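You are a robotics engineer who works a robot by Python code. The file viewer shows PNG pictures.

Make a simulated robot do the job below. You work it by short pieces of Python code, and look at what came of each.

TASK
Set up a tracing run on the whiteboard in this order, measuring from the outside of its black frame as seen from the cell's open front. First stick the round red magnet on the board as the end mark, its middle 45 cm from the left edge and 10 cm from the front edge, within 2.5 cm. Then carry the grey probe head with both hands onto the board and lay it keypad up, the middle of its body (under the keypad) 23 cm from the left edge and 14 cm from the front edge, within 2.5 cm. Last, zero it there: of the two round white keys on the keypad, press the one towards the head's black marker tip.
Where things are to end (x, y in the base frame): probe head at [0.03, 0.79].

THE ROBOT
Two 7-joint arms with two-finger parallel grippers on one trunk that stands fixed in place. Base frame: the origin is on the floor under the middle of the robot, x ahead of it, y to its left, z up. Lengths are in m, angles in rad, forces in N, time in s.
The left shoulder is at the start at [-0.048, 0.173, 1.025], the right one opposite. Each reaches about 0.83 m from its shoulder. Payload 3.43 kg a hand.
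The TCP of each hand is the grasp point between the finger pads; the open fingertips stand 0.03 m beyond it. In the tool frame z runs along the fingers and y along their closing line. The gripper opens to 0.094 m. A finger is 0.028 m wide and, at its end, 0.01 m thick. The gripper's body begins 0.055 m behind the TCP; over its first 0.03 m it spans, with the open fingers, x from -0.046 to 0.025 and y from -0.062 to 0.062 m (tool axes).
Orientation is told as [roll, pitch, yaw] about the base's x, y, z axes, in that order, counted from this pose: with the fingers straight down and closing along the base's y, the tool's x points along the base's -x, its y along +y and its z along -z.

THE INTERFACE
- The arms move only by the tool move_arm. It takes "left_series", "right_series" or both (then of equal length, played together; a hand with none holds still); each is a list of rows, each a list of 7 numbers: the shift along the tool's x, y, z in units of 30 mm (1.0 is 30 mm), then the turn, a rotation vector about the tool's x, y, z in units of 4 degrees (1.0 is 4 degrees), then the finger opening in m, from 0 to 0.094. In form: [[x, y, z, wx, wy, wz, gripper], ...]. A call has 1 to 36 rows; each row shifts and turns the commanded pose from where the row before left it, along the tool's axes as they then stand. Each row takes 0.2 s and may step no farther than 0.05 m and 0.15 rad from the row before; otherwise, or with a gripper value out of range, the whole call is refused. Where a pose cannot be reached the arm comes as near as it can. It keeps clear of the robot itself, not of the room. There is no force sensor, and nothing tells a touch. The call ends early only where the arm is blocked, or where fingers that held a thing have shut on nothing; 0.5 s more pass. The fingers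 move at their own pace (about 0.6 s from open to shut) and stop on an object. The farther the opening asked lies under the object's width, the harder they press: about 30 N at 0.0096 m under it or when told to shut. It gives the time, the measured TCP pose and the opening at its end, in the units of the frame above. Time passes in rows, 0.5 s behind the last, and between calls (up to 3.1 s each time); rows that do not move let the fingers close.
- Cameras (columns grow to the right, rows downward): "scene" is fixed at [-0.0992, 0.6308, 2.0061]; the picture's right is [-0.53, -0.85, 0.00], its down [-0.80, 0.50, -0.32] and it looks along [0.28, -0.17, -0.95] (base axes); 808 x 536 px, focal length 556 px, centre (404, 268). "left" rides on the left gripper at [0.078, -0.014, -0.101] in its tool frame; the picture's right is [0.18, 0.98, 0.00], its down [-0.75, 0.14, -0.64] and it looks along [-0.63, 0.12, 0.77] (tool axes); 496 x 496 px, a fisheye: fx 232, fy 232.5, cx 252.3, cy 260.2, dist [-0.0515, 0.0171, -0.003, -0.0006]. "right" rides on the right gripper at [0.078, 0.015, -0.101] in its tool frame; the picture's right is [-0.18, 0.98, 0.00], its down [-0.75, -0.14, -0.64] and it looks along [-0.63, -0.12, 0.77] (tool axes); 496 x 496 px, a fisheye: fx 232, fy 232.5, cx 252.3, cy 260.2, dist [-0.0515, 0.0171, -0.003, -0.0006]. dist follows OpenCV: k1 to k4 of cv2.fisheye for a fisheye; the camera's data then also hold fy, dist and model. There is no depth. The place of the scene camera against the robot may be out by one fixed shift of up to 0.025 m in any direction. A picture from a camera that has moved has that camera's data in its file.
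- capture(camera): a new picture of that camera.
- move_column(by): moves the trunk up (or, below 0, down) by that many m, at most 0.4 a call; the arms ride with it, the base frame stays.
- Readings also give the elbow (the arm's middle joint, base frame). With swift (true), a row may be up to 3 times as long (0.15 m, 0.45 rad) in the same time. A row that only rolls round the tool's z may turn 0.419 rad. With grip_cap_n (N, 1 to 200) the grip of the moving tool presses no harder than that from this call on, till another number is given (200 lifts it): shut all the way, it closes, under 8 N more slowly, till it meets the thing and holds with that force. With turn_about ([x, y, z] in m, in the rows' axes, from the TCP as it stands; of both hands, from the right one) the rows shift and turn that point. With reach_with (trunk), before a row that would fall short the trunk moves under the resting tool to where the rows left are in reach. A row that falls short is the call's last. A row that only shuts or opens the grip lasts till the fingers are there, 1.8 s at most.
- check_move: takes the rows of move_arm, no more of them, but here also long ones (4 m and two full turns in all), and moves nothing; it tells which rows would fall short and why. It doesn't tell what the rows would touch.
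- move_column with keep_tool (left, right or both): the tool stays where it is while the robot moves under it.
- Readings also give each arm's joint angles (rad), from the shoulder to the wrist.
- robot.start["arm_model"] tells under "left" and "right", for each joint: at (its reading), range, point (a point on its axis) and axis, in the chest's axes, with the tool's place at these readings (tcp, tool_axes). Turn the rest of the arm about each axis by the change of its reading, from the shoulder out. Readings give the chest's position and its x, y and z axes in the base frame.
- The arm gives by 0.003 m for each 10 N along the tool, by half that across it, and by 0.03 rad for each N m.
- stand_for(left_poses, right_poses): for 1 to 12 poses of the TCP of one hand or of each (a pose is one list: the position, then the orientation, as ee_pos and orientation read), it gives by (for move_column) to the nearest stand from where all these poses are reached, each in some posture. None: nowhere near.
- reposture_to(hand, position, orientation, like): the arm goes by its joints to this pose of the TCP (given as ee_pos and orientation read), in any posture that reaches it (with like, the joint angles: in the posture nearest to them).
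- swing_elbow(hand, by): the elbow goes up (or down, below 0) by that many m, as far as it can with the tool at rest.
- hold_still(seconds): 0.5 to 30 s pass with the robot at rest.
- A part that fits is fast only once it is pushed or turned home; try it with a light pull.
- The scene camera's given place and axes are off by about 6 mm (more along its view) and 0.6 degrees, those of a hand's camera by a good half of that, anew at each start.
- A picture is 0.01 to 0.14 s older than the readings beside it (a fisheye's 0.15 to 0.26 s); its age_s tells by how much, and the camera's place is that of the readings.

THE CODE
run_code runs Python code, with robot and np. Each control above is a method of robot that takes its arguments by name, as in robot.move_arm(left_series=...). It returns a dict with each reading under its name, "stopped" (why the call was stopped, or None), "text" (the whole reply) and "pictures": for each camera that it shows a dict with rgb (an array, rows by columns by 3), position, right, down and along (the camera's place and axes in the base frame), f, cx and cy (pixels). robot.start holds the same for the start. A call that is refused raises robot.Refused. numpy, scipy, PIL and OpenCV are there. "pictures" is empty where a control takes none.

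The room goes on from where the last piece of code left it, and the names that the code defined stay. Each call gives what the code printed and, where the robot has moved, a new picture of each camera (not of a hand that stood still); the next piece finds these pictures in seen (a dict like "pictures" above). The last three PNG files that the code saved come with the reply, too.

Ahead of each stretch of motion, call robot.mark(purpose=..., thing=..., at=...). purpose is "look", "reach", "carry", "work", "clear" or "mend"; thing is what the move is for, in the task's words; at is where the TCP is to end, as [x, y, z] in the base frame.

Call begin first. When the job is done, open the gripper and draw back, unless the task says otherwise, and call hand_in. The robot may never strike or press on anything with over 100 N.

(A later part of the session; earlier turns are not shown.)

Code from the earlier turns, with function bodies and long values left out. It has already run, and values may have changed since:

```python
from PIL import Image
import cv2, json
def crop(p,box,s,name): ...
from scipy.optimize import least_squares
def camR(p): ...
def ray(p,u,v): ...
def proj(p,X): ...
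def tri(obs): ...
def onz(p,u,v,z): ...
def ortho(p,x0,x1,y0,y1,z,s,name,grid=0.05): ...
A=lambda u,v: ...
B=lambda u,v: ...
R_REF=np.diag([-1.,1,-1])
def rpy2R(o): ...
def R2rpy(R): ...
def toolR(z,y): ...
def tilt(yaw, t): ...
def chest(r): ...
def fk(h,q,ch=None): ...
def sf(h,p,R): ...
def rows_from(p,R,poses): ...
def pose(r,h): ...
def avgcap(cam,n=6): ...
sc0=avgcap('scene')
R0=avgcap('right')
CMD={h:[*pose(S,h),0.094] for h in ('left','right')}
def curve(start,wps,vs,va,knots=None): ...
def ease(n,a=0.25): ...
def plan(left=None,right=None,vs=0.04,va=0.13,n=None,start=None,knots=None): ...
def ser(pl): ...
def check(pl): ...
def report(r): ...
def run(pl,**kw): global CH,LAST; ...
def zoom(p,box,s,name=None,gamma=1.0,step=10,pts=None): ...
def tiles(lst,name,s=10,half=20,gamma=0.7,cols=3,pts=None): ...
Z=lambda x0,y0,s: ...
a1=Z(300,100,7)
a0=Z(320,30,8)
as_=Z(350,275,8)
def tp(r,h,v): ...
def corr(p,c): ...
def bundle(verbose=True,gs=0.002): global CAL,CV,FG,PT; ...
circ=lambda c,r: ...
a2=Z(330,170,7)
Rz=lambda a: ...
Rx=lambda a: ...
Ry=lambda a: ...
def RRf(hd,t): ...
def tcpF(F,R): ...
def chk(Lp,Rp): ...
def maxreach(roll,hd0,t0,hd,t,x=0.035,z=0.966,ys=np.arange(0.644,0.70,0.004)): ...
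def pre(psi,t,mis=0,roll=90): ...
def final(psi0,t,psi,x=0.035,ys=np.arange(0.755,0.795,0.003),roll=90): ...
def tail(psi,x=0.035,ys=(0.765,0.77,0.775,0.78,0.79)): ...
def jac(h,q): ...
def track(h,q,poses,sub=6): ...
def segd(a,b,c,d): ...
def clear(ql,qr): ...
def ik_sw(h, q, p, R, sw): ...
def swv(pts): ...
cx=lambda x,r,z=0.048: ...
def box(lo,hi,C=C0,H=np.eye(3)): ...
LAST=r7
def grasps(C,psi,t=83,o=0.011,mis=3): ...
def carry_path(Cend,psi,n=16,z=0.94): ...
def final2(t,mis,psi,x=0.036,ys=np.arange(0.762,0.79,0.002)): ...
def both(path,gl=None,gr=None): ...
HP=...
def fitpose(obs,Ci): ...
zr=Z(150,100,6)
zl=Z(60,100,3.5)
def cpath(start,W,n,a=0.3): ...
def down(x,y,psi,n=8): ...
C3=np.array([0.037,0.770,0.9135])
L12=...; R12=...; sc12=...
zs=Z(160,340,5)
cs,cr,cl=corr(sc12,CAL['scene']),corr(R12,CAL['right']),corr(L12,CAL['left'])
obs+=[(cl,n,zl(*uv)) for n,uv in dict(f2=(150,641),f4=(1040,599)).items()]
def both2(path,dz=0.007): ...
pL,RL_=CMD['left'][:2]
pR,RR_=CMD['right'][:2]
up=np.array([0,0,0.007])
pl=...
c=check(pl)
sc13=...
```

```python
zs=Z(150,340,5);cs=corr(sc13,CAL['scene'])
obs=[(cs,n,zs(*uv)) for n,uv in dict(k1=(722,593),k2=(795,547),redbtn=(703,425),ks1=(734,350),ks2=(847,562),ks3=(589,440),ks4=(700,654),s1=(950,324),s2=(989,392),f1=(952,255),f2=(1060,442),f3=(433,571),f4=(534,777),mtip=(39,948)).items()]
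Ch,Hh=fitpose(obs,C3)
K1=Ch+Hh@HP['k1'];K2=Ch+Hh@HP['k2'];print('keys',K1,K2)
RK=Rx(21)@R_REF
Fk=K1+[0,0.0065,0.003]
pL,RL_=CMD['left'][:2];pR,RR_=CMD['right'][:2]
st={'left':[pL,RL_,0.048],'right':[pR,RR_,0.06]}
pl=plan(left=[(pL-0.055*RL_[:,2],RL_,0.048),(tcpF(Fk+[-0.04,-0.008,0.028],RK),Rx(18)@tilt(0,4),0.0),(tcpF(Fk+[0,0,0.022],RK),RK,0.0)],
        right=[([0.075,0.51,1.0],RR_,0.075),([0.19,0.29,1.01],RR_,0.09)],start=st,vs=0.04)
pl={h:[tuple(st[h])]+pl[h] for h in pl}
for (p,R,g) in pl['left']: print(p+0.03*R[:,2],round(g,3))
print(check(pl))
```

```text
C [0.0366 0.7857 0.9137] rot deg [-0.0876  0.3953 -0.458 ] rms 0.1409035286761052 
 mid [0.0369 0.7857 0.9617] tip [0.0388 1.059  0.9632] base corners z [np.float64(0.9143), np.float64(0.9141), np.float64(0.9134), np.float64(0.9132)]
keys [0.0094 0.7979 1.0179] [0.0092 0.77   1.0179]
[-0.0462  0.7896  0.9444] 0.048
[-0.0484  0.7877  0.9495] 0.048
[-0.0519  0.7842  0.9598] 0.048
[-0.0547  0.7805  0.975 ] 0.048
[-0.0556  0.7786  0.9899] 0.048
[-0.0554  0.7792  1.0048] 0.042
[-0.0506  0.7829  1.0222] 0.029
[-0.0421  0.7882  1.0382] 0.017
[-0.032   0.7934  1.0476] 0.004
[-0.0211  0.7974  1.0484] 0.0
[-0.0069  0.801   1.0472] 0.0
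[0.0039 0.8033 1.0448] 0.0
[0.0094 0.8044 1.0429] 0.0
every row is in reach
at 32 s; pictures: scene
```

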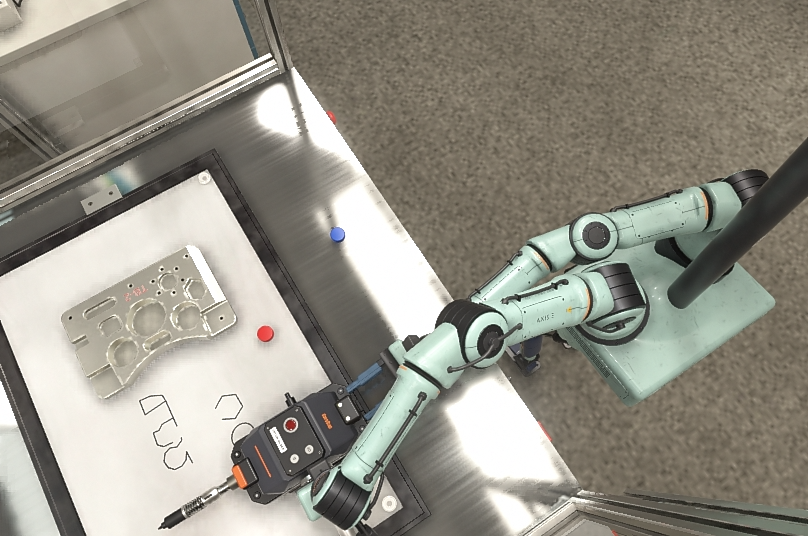

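```python
robot.mark(purpose='clear',thing='grey probe head',at=[0.19,0.29,1.01])
run({h:pl[h][:1] for h in pl})
robot.mark(purpose='reach',thing='round white key towards the marker tip',at=tcpF(Fk,RK).tolist())
r14=run({h:pl[h][1:] for h in pl})
L14=avgcap('left');R14=avgcap('right');sc14=avgcap('scene')
pp=[Ch+Hh@v for v in HP.values()]
zoom(corr(L14,CAL['left']),(130,110,390,330),5,'a.png',0.7,20,pp);
zoom(corr(R14,CAL['right']),(100,60,400,330),4.5,'b.png',0.7,20);
zoom(corr(sc14,CAL['scene']),(150,340,410,536),5,'c.png',0.8,20,pp);
```

```text
left pos [-0.0504  0.7839  0.9742] err mm [0.9682 0.4238 0.8836] rot err deg [-0.1375  0.2162 -0.1025] grip 0.048 
   q [1.257, 0.677, -0.962, 0.906, 1.047, 1.381, -2.033] elbow [0.0094, 0.458, 1.1707]
right pos [0.0384 0.6341 0.9717] err mm [-0.2847 -0.087   0.5853] rot err deg [-0.0982  0.2479 -0.2985] grip 0.0594 
   q [-1.115, 1.827, 1.08, 0.602, -0.197, -0.086, 1.974] elbow [0.06, 0.1328, 1.0177]
t 33.2 stopped None chest [-0.0779, 0.0003, 1.0294] [[0.9924, 0.0, -0.1233], [0.0, 1.0, 0.0001], [0.1233, -0.0001, 0.9924]] [-0.3, 0.036]
{"left joints allow a turn about the tool's z of": [0.175, -5.061], "right joints allow a turn about the tool's z of": [1.571, 0.0]}
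left pos [0.0105 0.7944 1.0713] err mm [1.0978 0.7065 0.4054] rot err deg [-0.2015 -0.1148  0.1144] grip 0.0 
   q [1.026, 0.567, -1.107, 0.791, 0.834, 1.335, -1.773] elbow [0.0444, 0.4296, 1.2019]
right pos [0.1901 0.2903 1.0119] err mm [0.1 0.3 1.9] rot err deg [-0.2538 -0.0859 -0.1126] grip 0.0904 
   q [0.068, 1.187, 1.105, 2.133, -0.276, -0.297, 2.011] elbow [0.2696, -0.2011, 1.0882]
t 36.2 stopped None chest [-0.078, 0.0005, 1.0294] [[0.9924, -0.0001, -0.1232], [0.0, 1.0, -0.0001], [0.1232, 0.0001, 0.9924]] [-0.3, 0.036]
{"left joints allow a turn about the tool's z of": [1.222, -4.887], "right joints allow a turn about the tool's z of": [2.793, -6.283]}
at 36 s; pictures: scene, right, left, a.png, b.png, c.png
```

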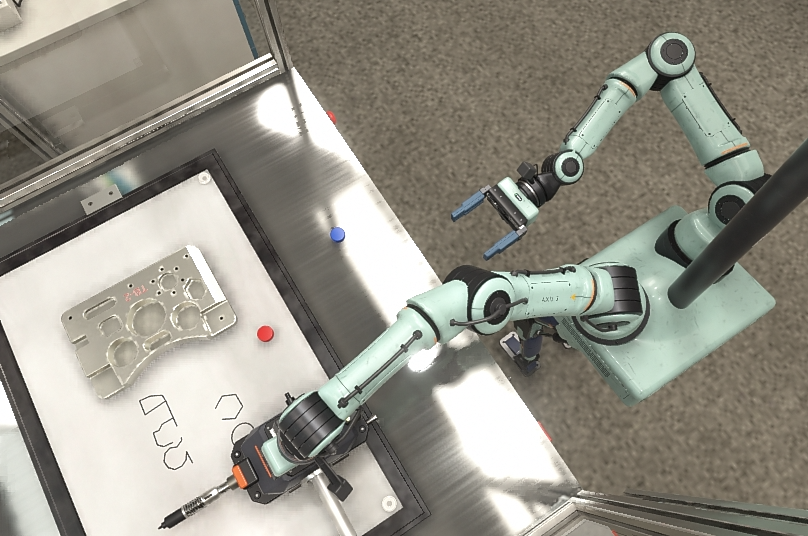

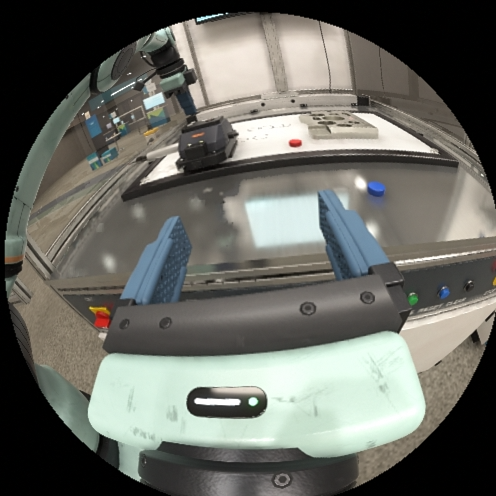

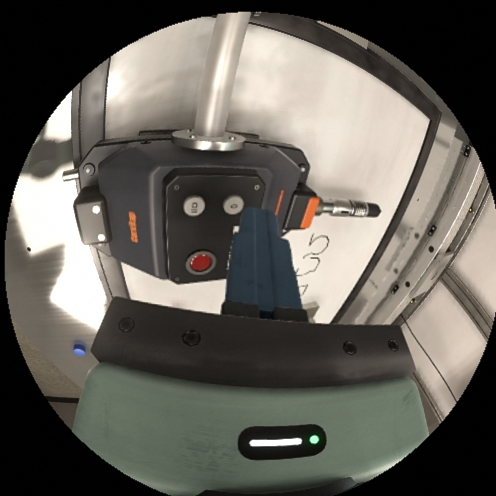

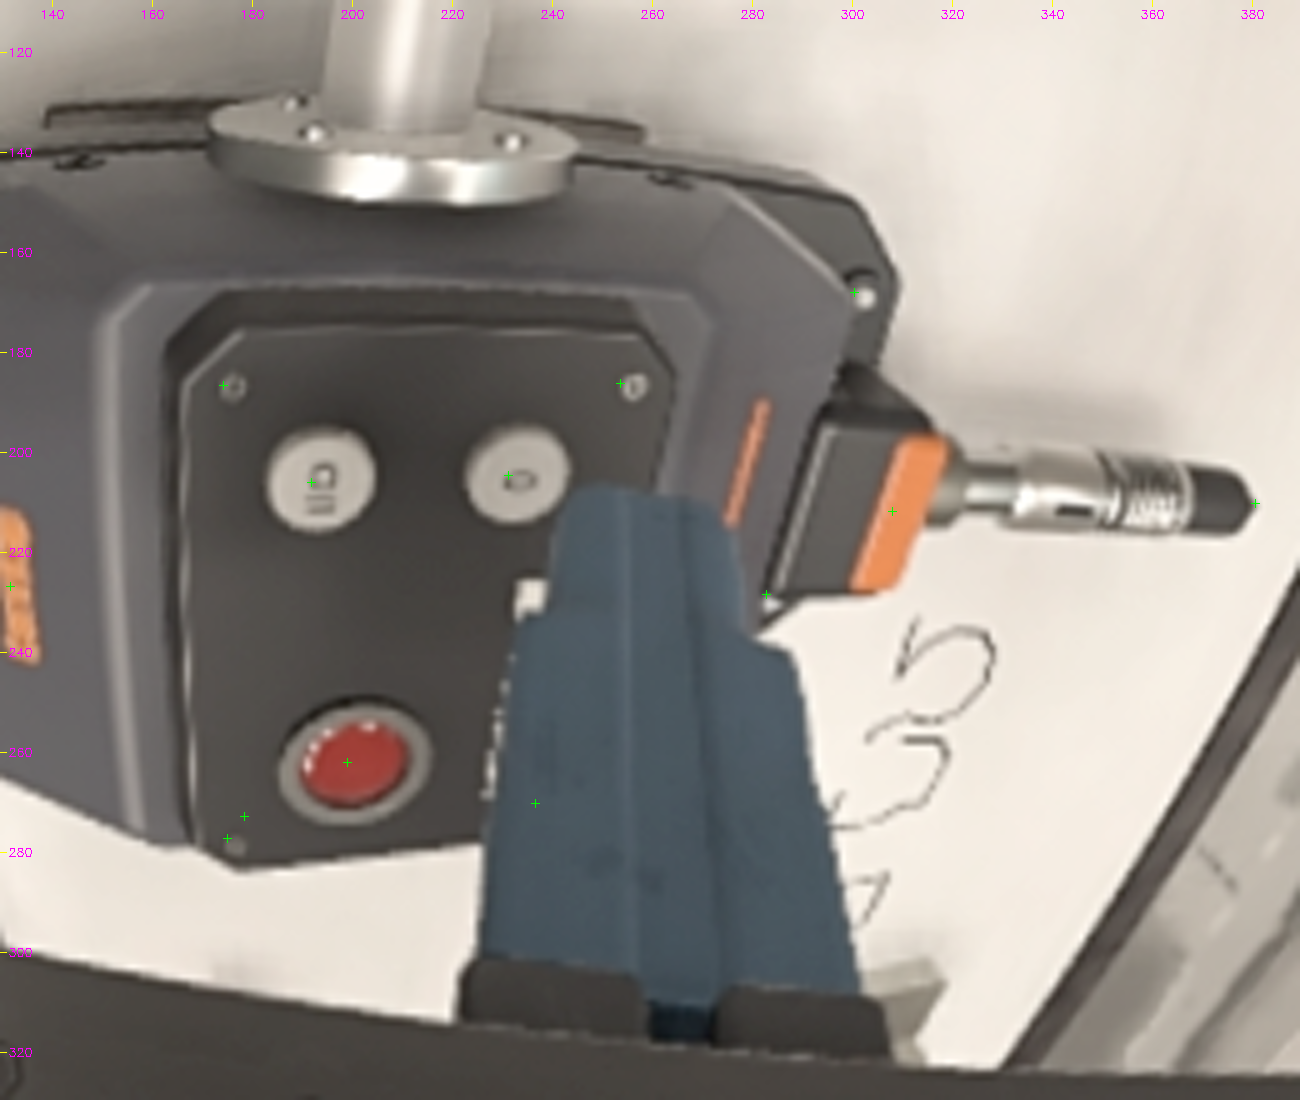

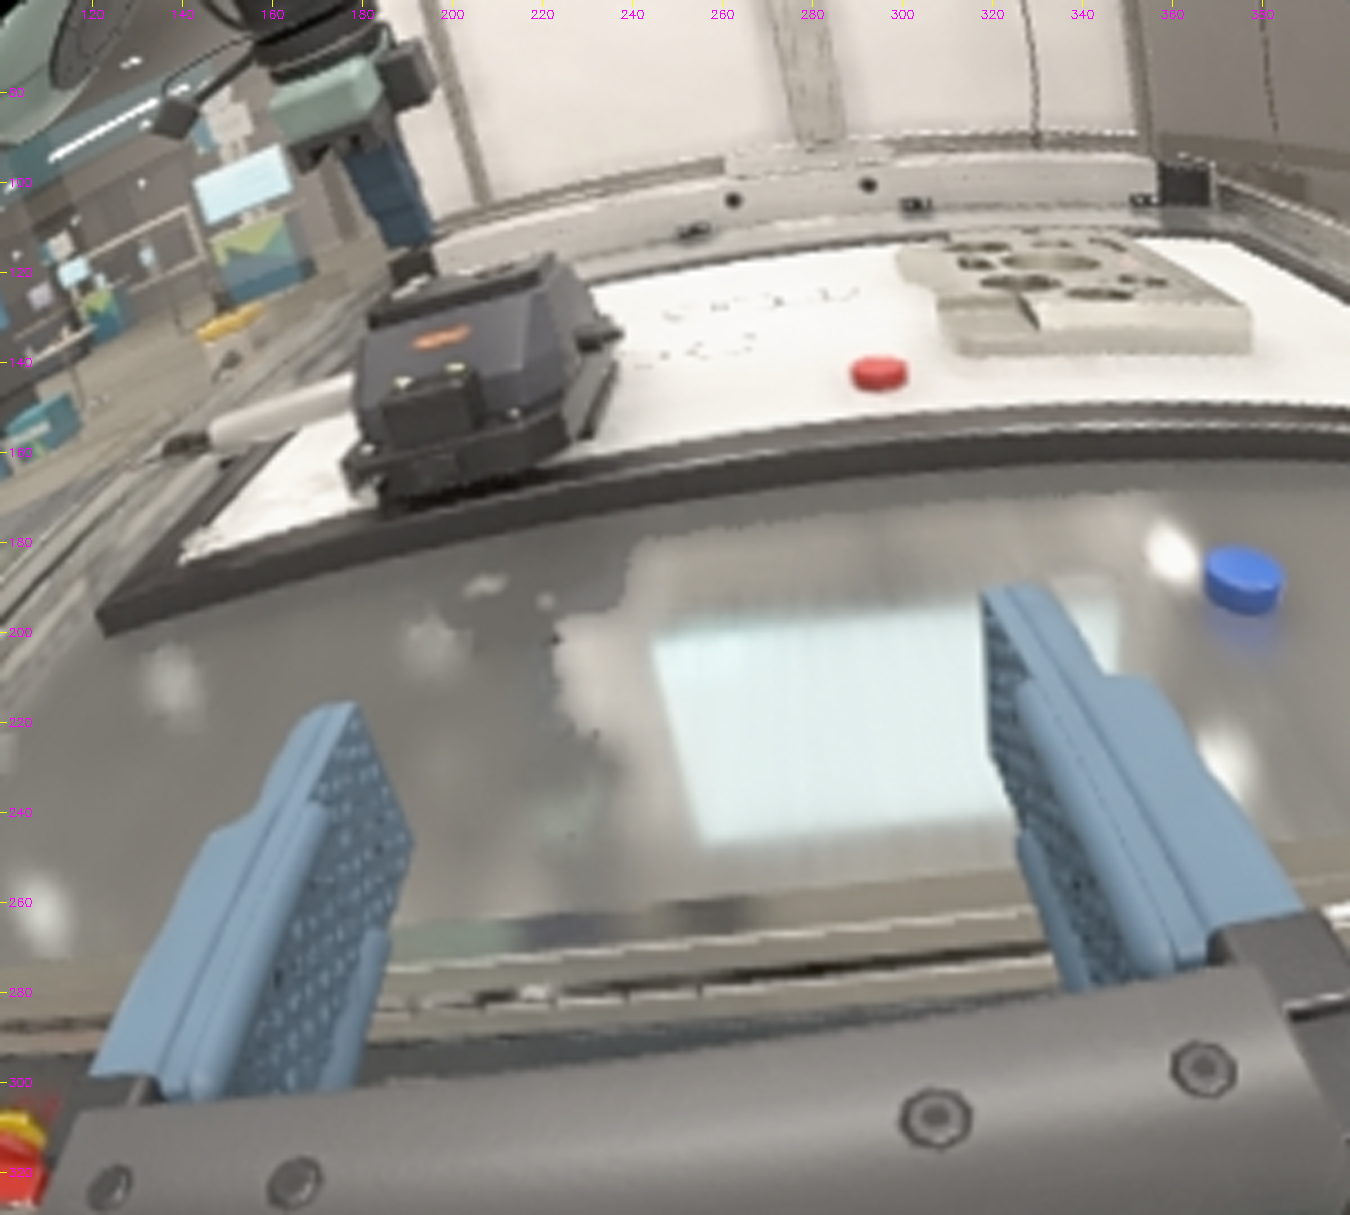

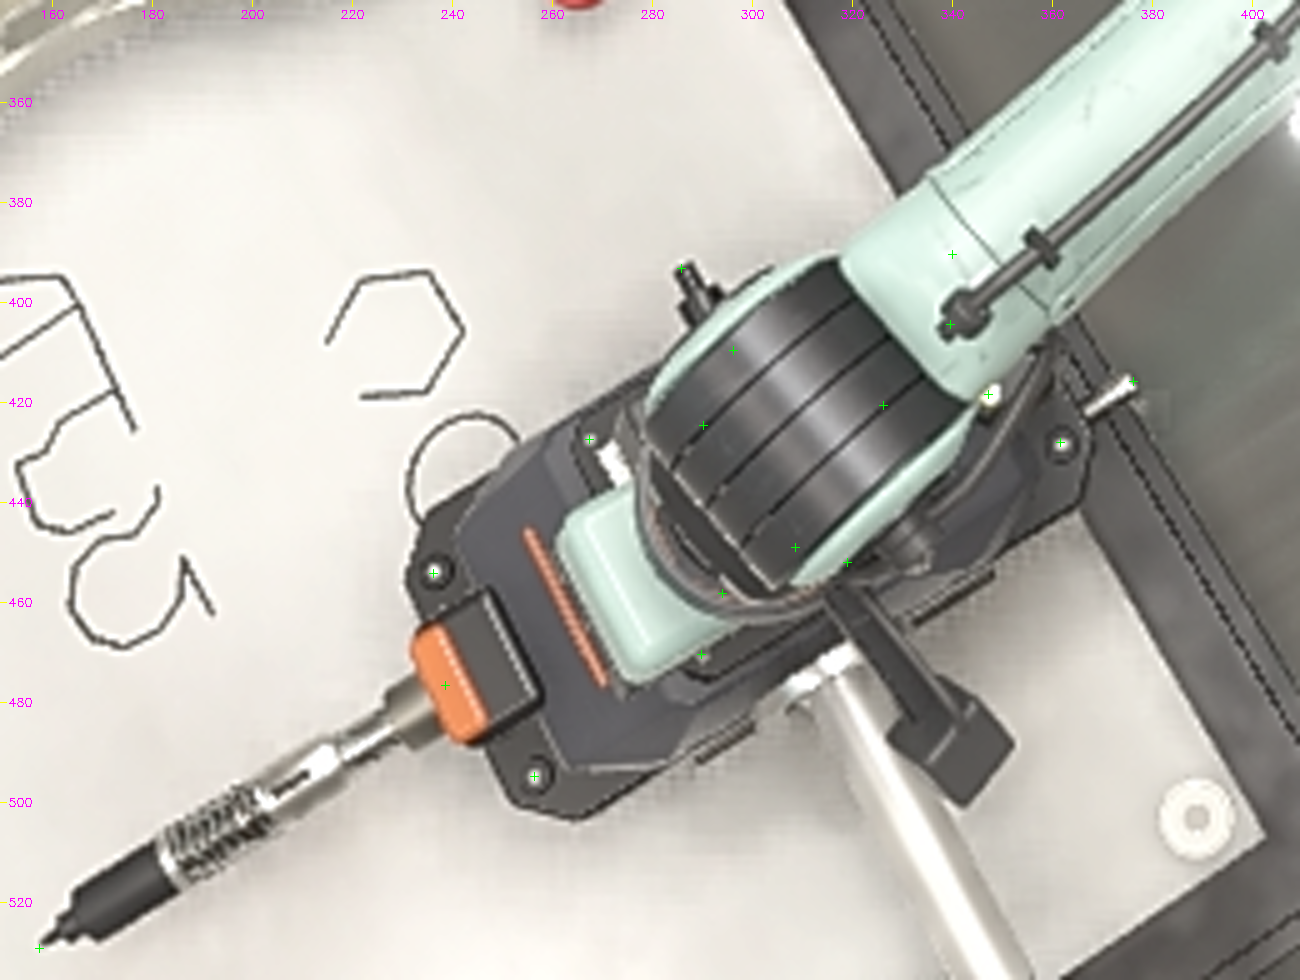

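```python
Fp=np.array([0.0090,0.8055,1.0145])
robot.mark(purpose='work',thing='round white key towards the marker tip',at=tcpF(Fp,RK).tolist())
pl=plan(left=[(tcpF(Fp,RK),RK,0.0)],n=6)
r15=run(pl)
L15=avgcap('left');R15=avgcap('right')
zoom(corr(L15,CAL['left']),(150,160,330,300),7,'a.png',0.7,10,pp);
zoom(corr(R15,CAL['right']),(150,80,250,180),10,'b.png',0.7,10);
print('tip',tp(r15,'left',[0,0,0.03]))
```

```text
left pos [0.0086 0.795  1.0475] err mm [-0.4     0.251   4.9926] rot err deg [-0.0297 -0.0573  0.1146] grip 0.0 
   q [0.983, 0.567, -1.101, 0.894, 0.822, 1.246, -1.806] elbow [0.0499, 0.4248, 1.1999]
right pos [0.1901 0.2903 1.012 ] err mm [0.1 0.3 2. ] rot err deg [-0.2538 -0.0859 -0.1126] grip 0.0904 
   q [0.066, 1.187, 1.105, 2.133, -0.276, -0.298, 2.011] elbow [0.2696, -0.2011, 1.0882]
t 37.7 stopped None chest [-0.078, 0.0003, 1.0295] [[0.9924, 0.0, -0.1231], [0.0, 1.0, 0.0001], [0.1231, -0.0001, 0.9924]] [-0.3, 0.036]
{"left joints allow a turn about the tool's z of": [1.222, -4.887]}
tip [0.0086 0.8057 1.0195]
at 38 s; pictures: scene, left, a.png, b.png
```

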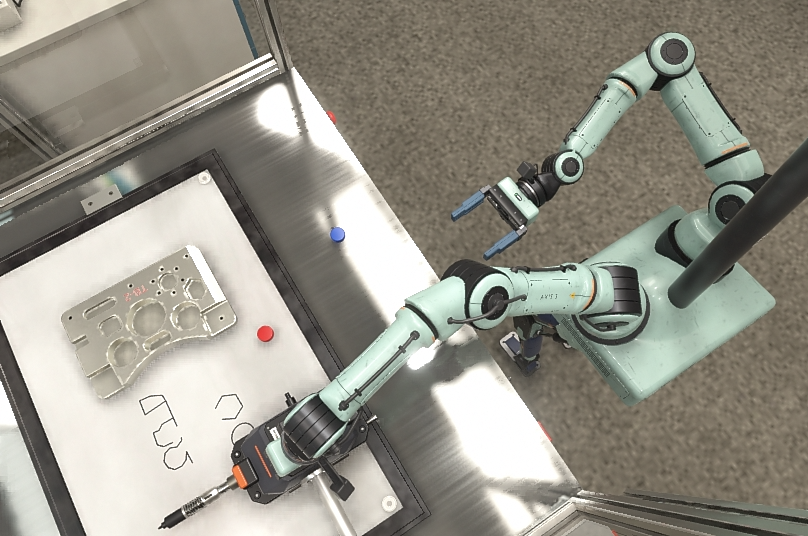

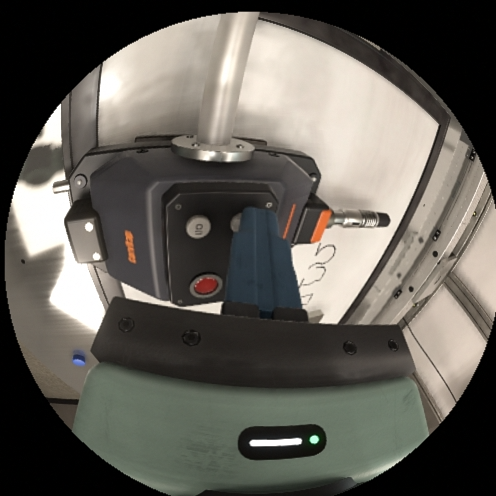

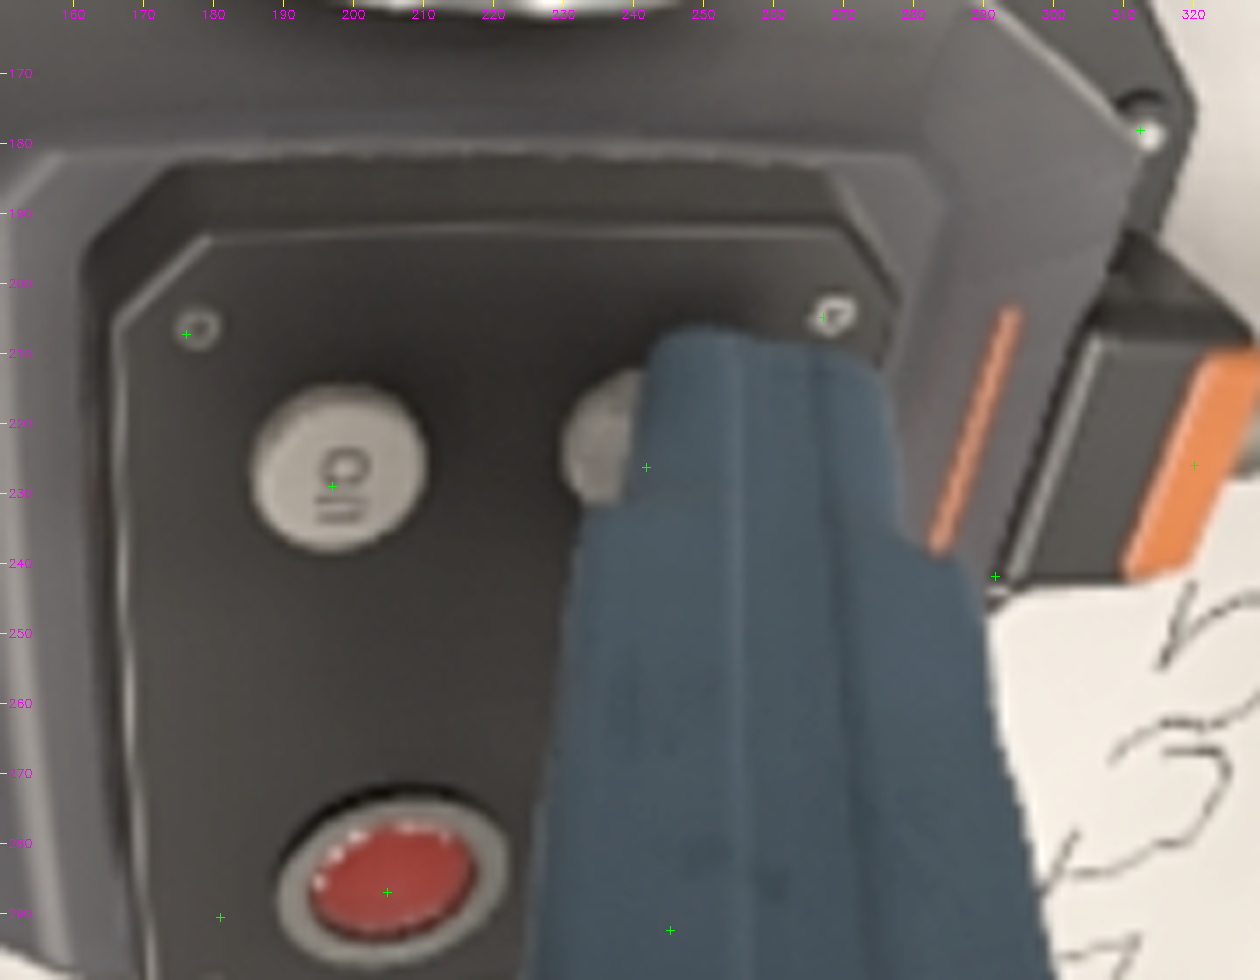

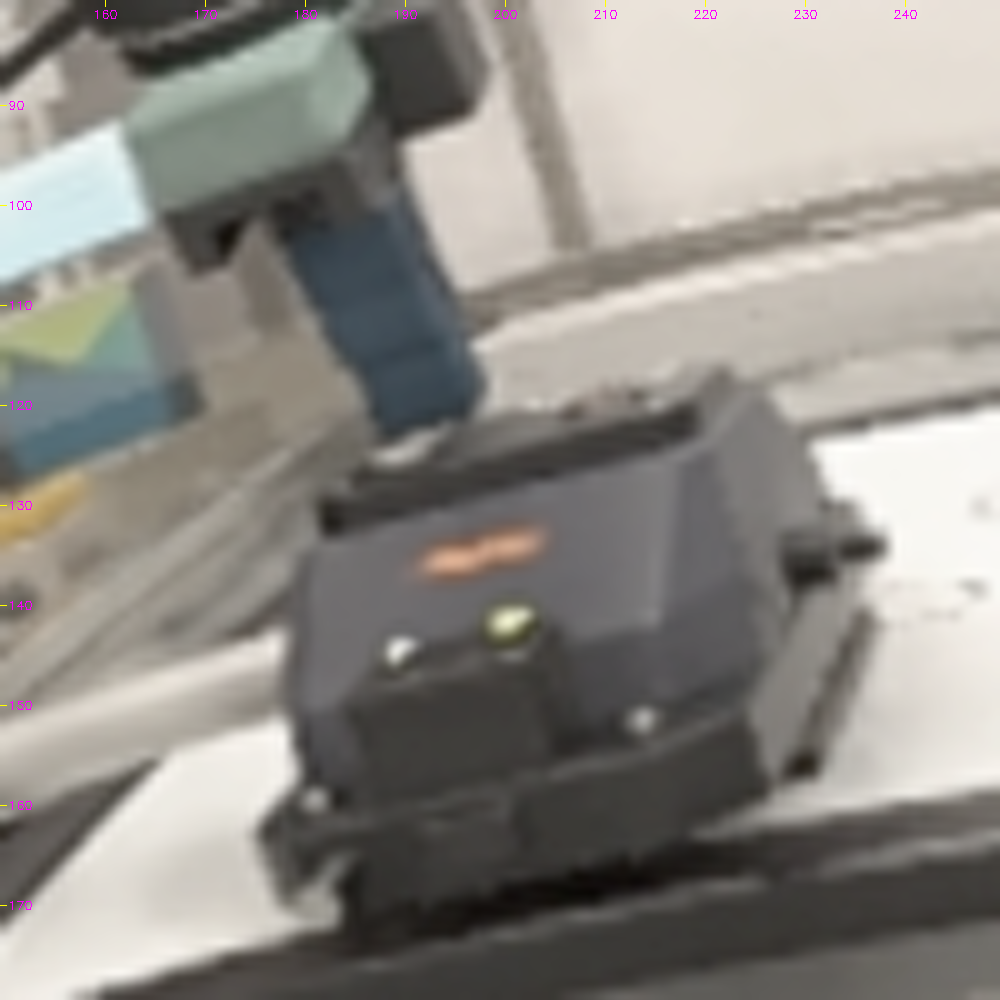

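```python
z14=Z(130,110,5);z15=Z(150,160,7)
c14,c15=corr(L14,CAL['left']),corr(L15,CAL['left'])
o14={n:z14(*uv) for n,uv in dict(k2=(321,482),ks2=(233,388),ks4=(633,387),redbtn=(354,763),ks1=(234,847)).items()}
o15={n:z15(*uv) for n,uv in dict(k2=(339,473),ks2=(197,329),ks4=(832,316),redbtn=(392,881)).items()}
C14,H14=fitpose([(c14,n,uv) for n,uv in o14.items()]+[(c14,'k1',z14(517,477)),(c14,'f4',z14(862,296)),(c14,'orange',z14(900,513))],Ch)
def rect(c,C,H,z,s=12000):
    xs=np.arange(-0.05,-0.005,1/s);ys=np.arange(-0.04,0.04,1/s)
    Y,X=np.meshgrid(ys,xs);P=C+np.stack([X,Y,np.full_like(X,z)],-1)@H.T
    uv=proj(c,P).astype(np.float32);im=cv2.remap(c['rgb'],uv[...,0],uv[...,1],cv2.INTER_CUBIC)
    return (255*(im/255.)**0.7).astype(np.uint8)
A_=rect(c14,C14,H14,HP['k1'][2]);B_=rect(c15,C14,H14,HP['k1'][2])
def blob(im,col):
    g=im.mean(2);sub=g[140:400,col-130:col+130];m=(sub>(np.percentile(sub,90)+np.percentile(sub,10))/2).astype(np.uint8)
    cs_,_=cv2.findContours(m,cv2.RETR_EXTERNAL,cv2.CHAIN_APPROX_NONE);c=max(cs_,key=cv2.contourArea)+[col-130,140];M=cv2.moments(c)
    return c,np.array([M['m10'],M['m01']])/M['m00']
ca,ma=blob(A_,290);cb,mb=blob(B_,290);ck,mk=blob(A_,625);print('shift mm',(mb-ma)/12)
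for c in (ca,ck):
    cv2.drawContours(A_,[c],-1,(0,255,0),1);cv2.drawContours(B_,[np.round(c+mb-ma).astype(np.int32)],-1,(0,255,0),1)
d=H14.T@(c15['position']-(C14+H14@HP['k1']));print('px shift per mm sunk (col,row)',12*d[1]/d[2],12*d[0]/d[2])
Image.fromarray(np.vstack([A_,B_])).save('a.png')
```

```text
C [0.0368 0.7868 0.9152] rot deg [-0.0887  0.1212 -0.5123] rms 0.3443202620345195 
 mid [0.0369 0.7869 0.9632] tip [0.0391 1.0601 0.9647] base corners z [np.float64(0.9154), np.float64(0.9152), np.float64(0.9152), np.float64(0.915)]
shift mm [-0.9354 -1.4983]
px shift per mm sunk (col,row) -5.704794340170746 -8.102117353901159
at 38 s; pictures: a.png
```

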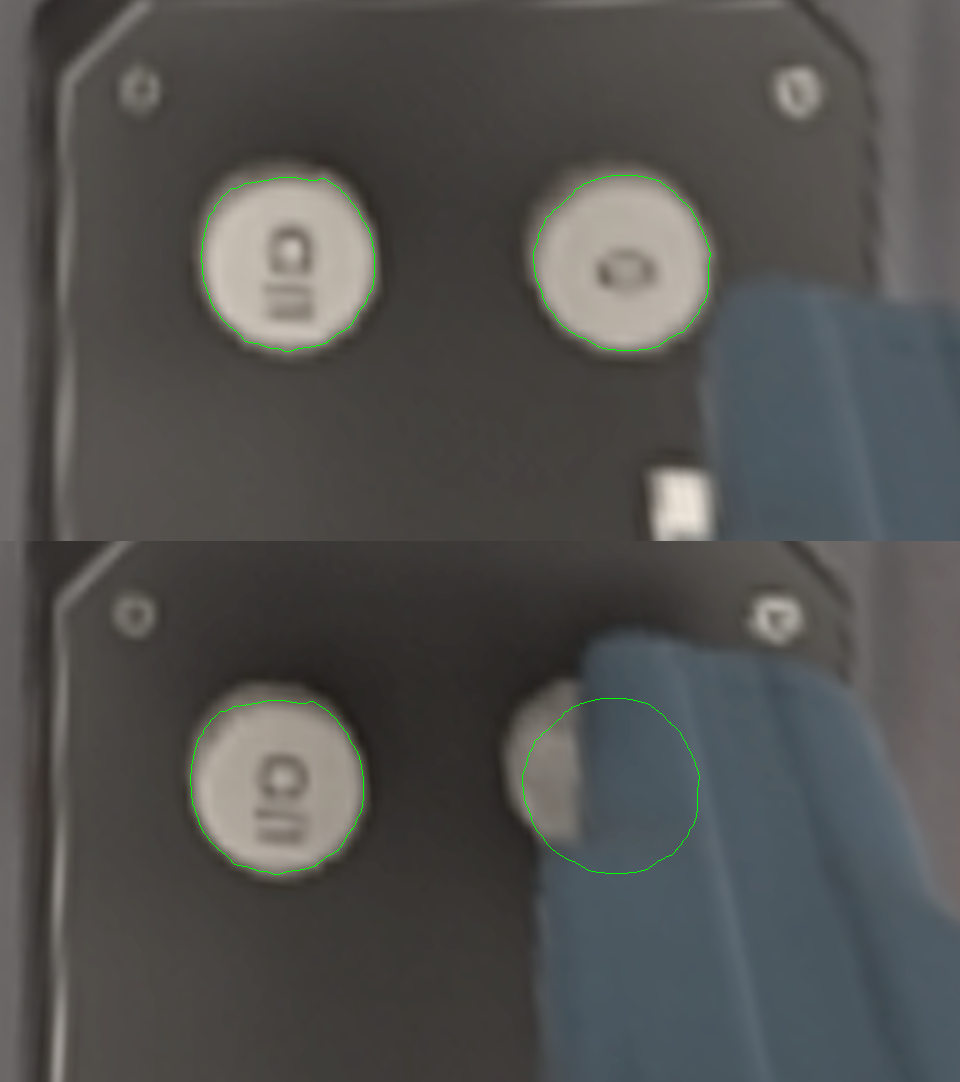

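```python
def patch(c,P0,half,s=8000):
    a=np.arange(-half,half,1/s);Y,X=np.meshgrid(a,a);P=P0+np.stack([X,Y,0*X],-1)@H14.T
    uv=proj(c,P).astype(np.float32);return cv2.remap(c['rgb'].astype(np.float32),uv[...,0],uv[...,1],cv2.INTER_CUBIC)
def match(P,half):
    a=patch(c14,P,half);b=patch(c15,P,half+0.005);m=cv2.matchTemplate(b,a,cv2.TM_CCOEFF_NORMED);_,sc_,_,loc=cv2.minMaxLoc(m)
    d=(np.array(loc)-40)/8000;return proj(c15,P+H14@[d[1],d[0],0]),sc_
W={n:C14+H14@HP[n] for n in ('k2','ks2','ks4','redbtn','ks1','s1','s2','orange')}
M={n:match(P,dict(k2=0.009,redbtn=0.012,orange=0.02).get(n,0.004)) for n,P in W.items()}
s=least_squares(lambda x:np.concatenate([proj(corr(c15,x),W[n])-M[n][0] for n in W]),np.zeros(6),loss='soft_l1',f_scale=0.2,x_scale=0.003)
print(s.x,np.round(s.fun,2),[round(m[1],2) for m in M.values()])
c15b=corr(c15,s.x)
A_=rect(c14,C14,H14,HP['k1'][2]);B_=rect(c15b,C14,H14,HP['k1'][2])
B_=np.clip(B_*1.25,0,255).astype(np.uint8)
ims=[]
for dz in (0,1,2,3):
    im=B_.copy()
    cv2.circle(im,tuple(np.round(mk+np.array([-5.7,-8.1])*dz).astype(int)),90,(0,255,0),1);cv2.putText(im,str(dz),(470,110),0,1,(0,255,0),2);ims.append(im[70:390,460:740])
im=A_.copy();cv2.circle(im,tuple(np.round(mk).astype(int)),90,(0,255,0),1);ims.append(im[70:390,460:740])
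im=B_.copy();cv2.circle(im,tuple(np.round(ma).astype(int)),90,(0,255,0),1);ims.append(im[70:390,125:405])
Image.fromarray(cv2.resize(np.vstack([np.hstack(ims[:3]),np.hstack(ims[3:])]),None,fx=1.6,fy=1.6)).save('a.png')
```

```text
[ 0.0014  0.0003 -0.0014 -0.0058 -0.0019 -0.0044] [ 0.14  0.24 -0.06 -0.07 -0.04 -0.14 -0.15 -0.12  0.56 -0.01 -0.05 -0.19 -0.05  0.2   0.01  0.19] [0.99, 0.97, 0.97, 0.94, 0.91, 0.96, 0.98, 0.98]
at 38 s; pictures: a.png
```

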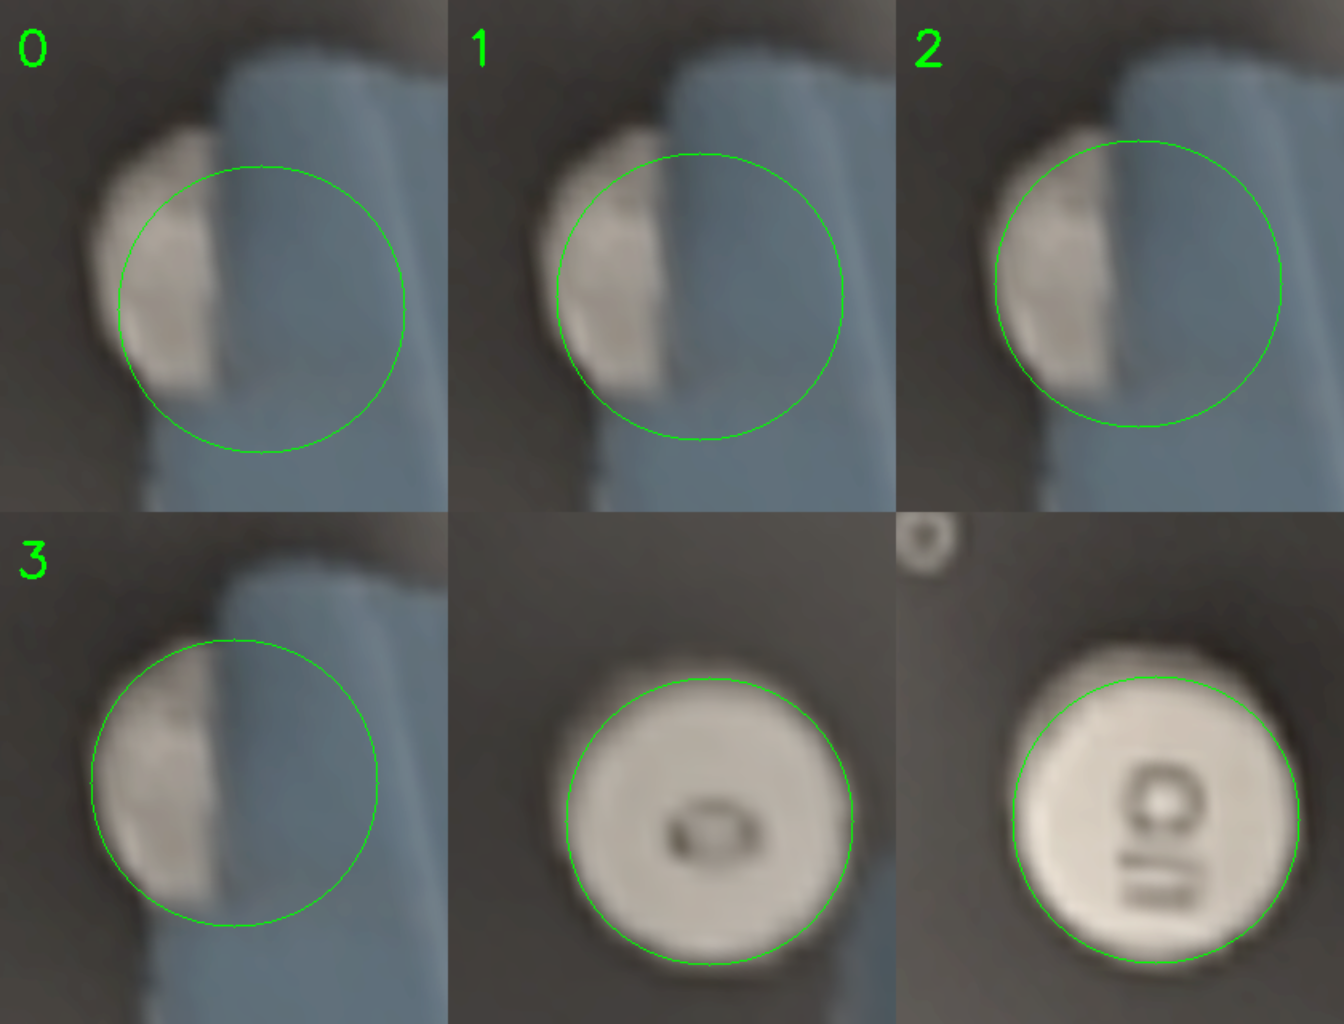

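```python
Ra,Rb=camR(c15),camR(c15b)
for v in ([.014,-.01,.03],[-.014,-.01,.03],[.014,.01,.03],[-.014,.01,.03]):
    X=tp(r15,'left',v);X=c15b['position']+Rb@(Ra.T@(X-c15['position']));print(v,H14.T@(X-C14))
print({n:HP[n] for n in ('k1','k2','redbtn','ks2','ks4')})
print('label (plate height)',tri([(CV['sc'],*as_(491,623)),(CV['L0'],*a0(756,570)),(CV['L1'],*a1(457,995)),(CV['L2'],*a2(725,1149))]))
a=np.rot90(zoom(R0,(370,55,420,130),10,None,0.8,100));Image.fromarray(a).save('a.png')
Image.fromarray(np.vstack([zoom(p,(150,5,350,60),6,None,0.8,100) for p in (R14,R15)]+[zoom(p,(296,265,496,320),6,None,0.8,100) for p in (R14,R15)])).save('b.png')
```

```text
[0.014, -0.01, 0.03] [-0.0426  0.0094  0.1025]
[-0.014, -0.01, 0.03] [-0.0146  0.0097  0.1028]
[0.014, 0.01, 0.03] [-0.0429  0.0281  0.1096]
[-0.014, 0.01, 0.03] [-0.0149  0.0284  0.1099]
{'k1': array([-0.028 ,  0.0119,  0.104 ]), 'k2': array([-0.028, -0.016,  0.104]), 'redbtn': array([ 0.0241, -0.0081,  0.1028]), 'ks2': array([-0.0408, -0.0281,  0.0997]), 'ks4': array([-0.0409,  0.0278,  0.1002])}
label (plate height) (array([0.0584, 0.5339, 1.0001]), [[-0.3, -0.0], [0.1, -0.1], [-0.4, 0.1], [0.9, -0.4]])
at 38 s; pictures: a.png, b.png
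```

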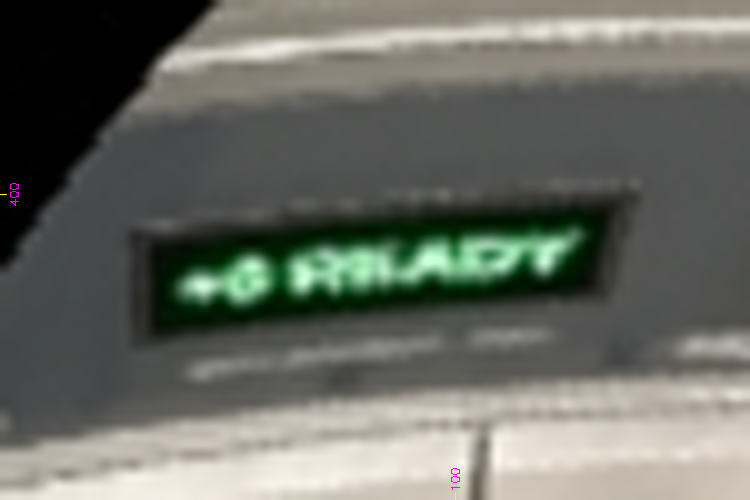

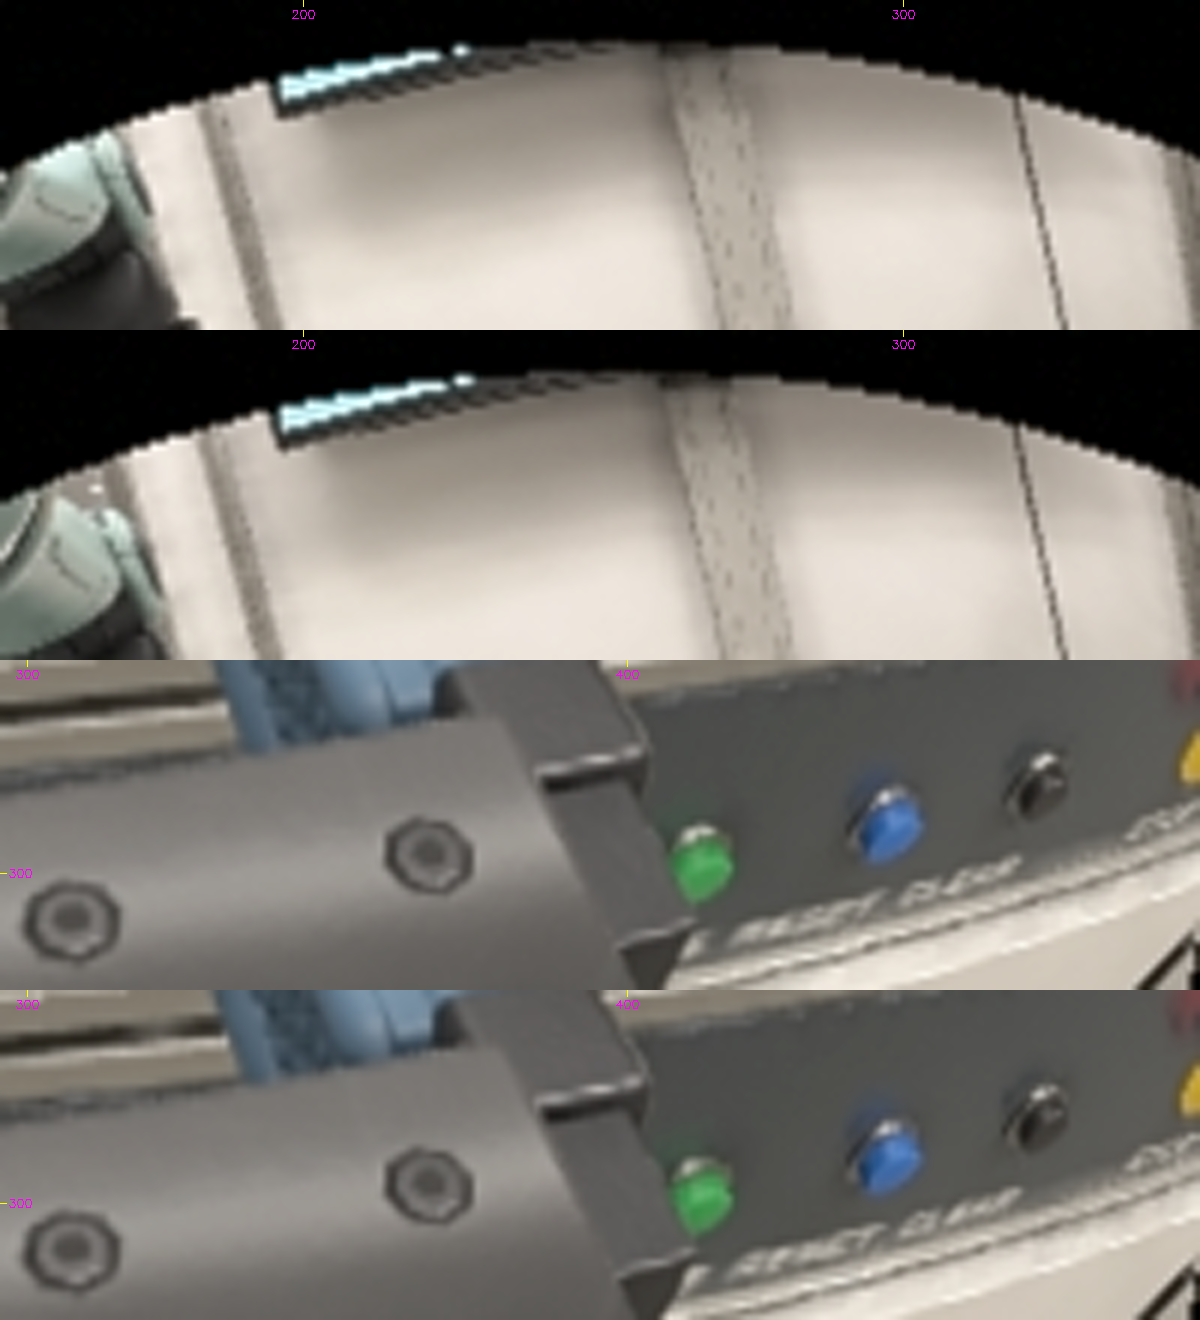

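```python
E=[0.04,0.55,1.17]
pl=plan(left=[(tcpF(Fp+[0,-0.003,0.05],RK),RK,0.0),(E,Rx(8)@R_REF,0.09)],vs=0.04)
c=check(pl);print(c,[np.round(p[0],3).tolist() for p in pl['left'][:4]])
if 'every row' in c:
    robot.mark(purpose='clear',thing='round white key towards the marker tip',at=E)
    r16=run(pl)
    sc16=avgcap('scene');cs=corr(sc16,CAL['scene'])
    zoom(cs,(150,310,440,536),4.5,'c.png',0.8,20,[C14+H14@v for v in HP.values()]+[circ([0.2554,0.7496,0.9255],0.016)]);
    FLc=PT['FL'];mg=onz(cs,264.8,333.2,0.9255);mid=C14+H14@[0,0,0.048]
    print('magnet from left/front cm',(mg-FLc)[:2]*100,'head',(mid-FLc)[:2]*100,mid)
    Image.fromarray(np.clip(np.abs(sc16['rgb'].astype(int)-sc0['rgb'])*3,0,255).astype(np.uint8)).save('a.png')
```

```text
every row is in reach [[0.009, 0.795, 1.052], [0.009, 0.794, 1.072], [0.009, 0.791, 1.094], [0.01, 0.785, 1.108]]
left pos [0.0396 0.5501 1.1707] err mm [-0.4  0.1  0.7] rot err deg [ 0.0791  0.2864 -0.1721] grip 0.0893 
   q [0.262, -0.419, -0.599, 1.51, -0.443, 1.504, -0.967] elbow [-0.1153, 0.2711, 1.3232]
right pos [0.1903 0.2904 1.012 ] err mm [0.3 0.4 2. ] rot err deg [-0.3113 -0.0855 -0.0555] grip 0.0904 
   q [0.066, 1.185, 1.107, 2.133, -0.276, -0.297, 2.011] elbow [0.2696, -0.2011, 1.0882]
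t 41.0 stopped None chest [-0.0781, 0.0004, 1.0291] [[0.9923, 0.0, -0.1236], [0.0, 1.0, 0.0], [0.1236, 0.0, 0.9923]] [-0.3, 0.036]
{"left joints allow a turn about the tool's z of": [2.443, -4.363]}
magnet from left/front cm [45.0294  9.8014] head [23.1591 13.5684] [0.0369 0.7869 0.9632]
at 41 s; pictures: scene, left, c.png, a.png
```

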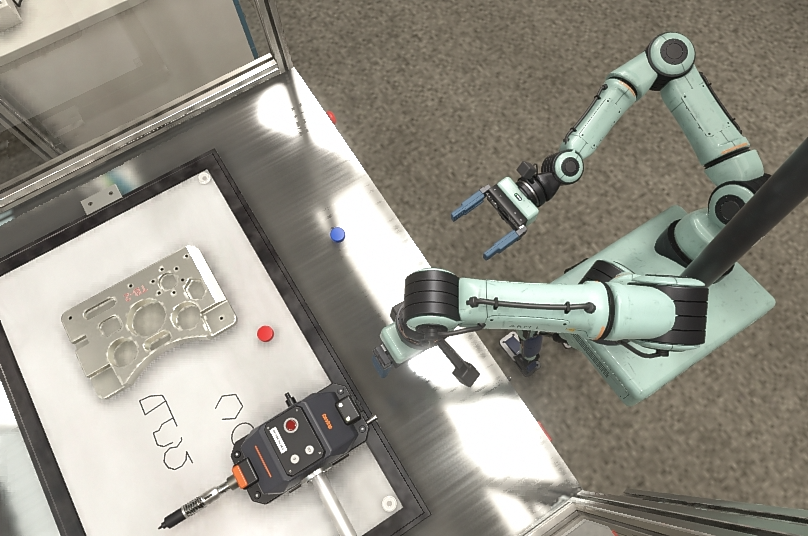

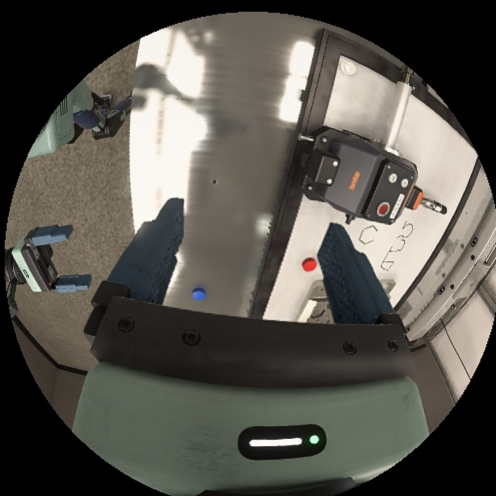

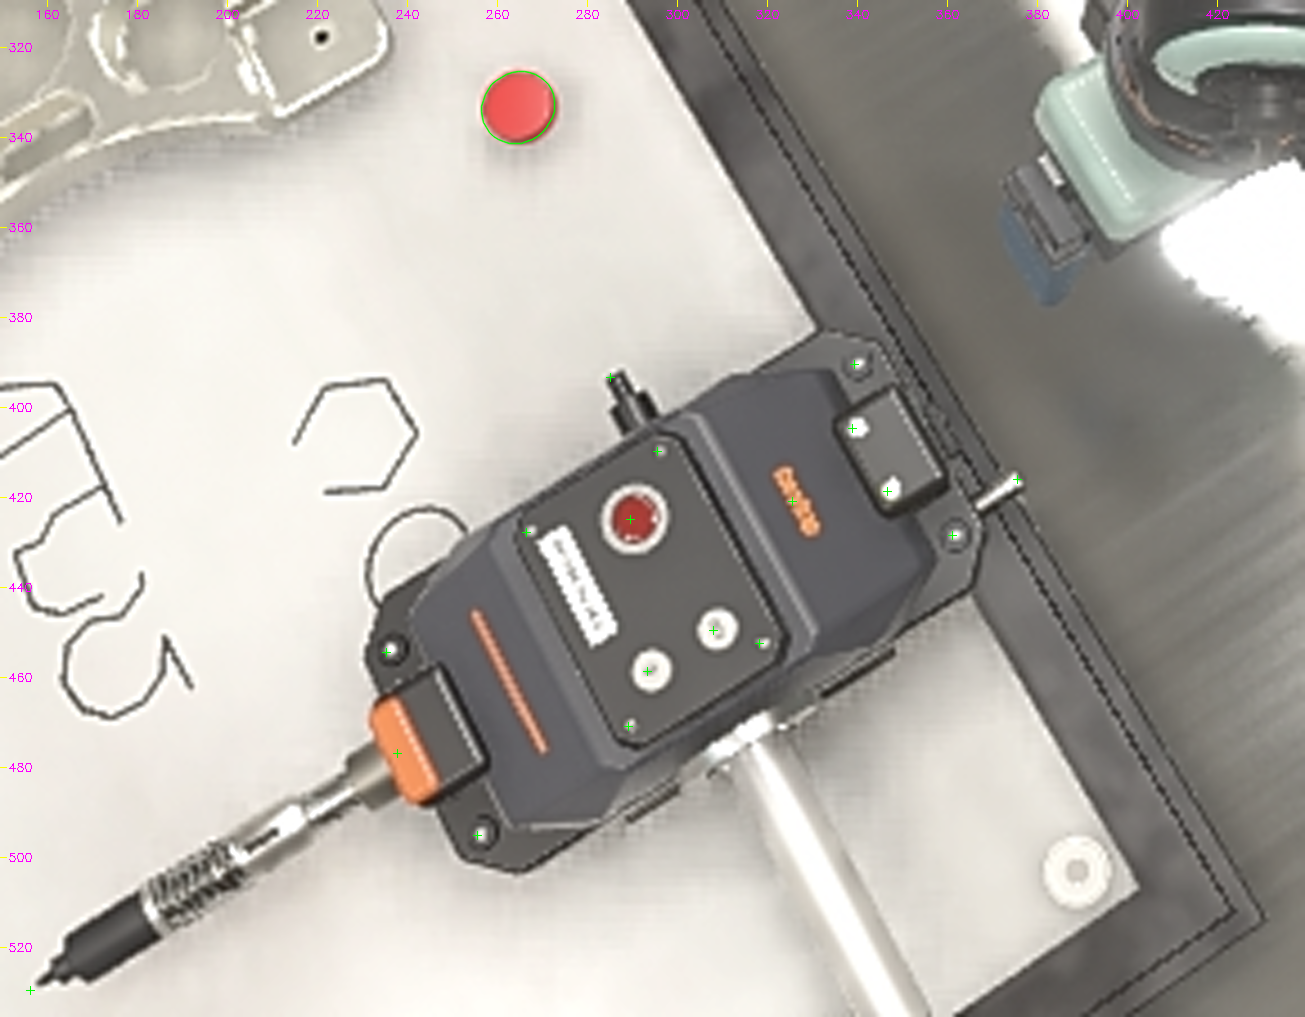

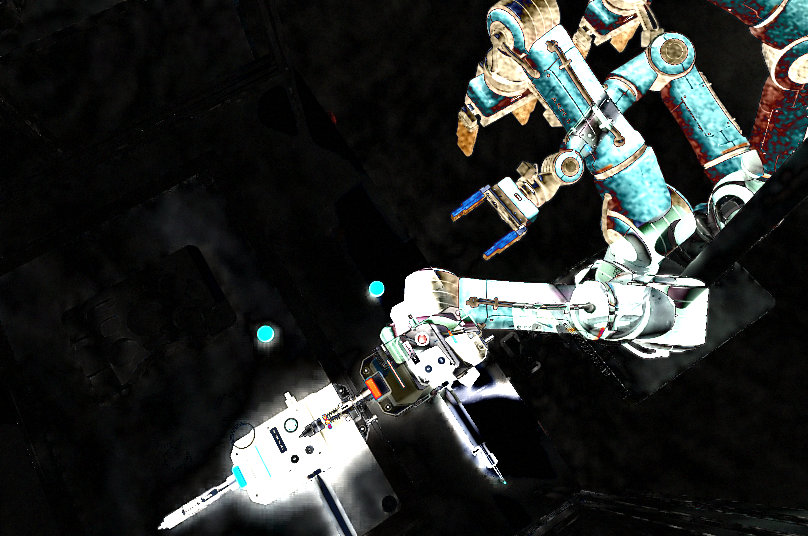

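Request:
hand_in()

```text
Handed in.
```

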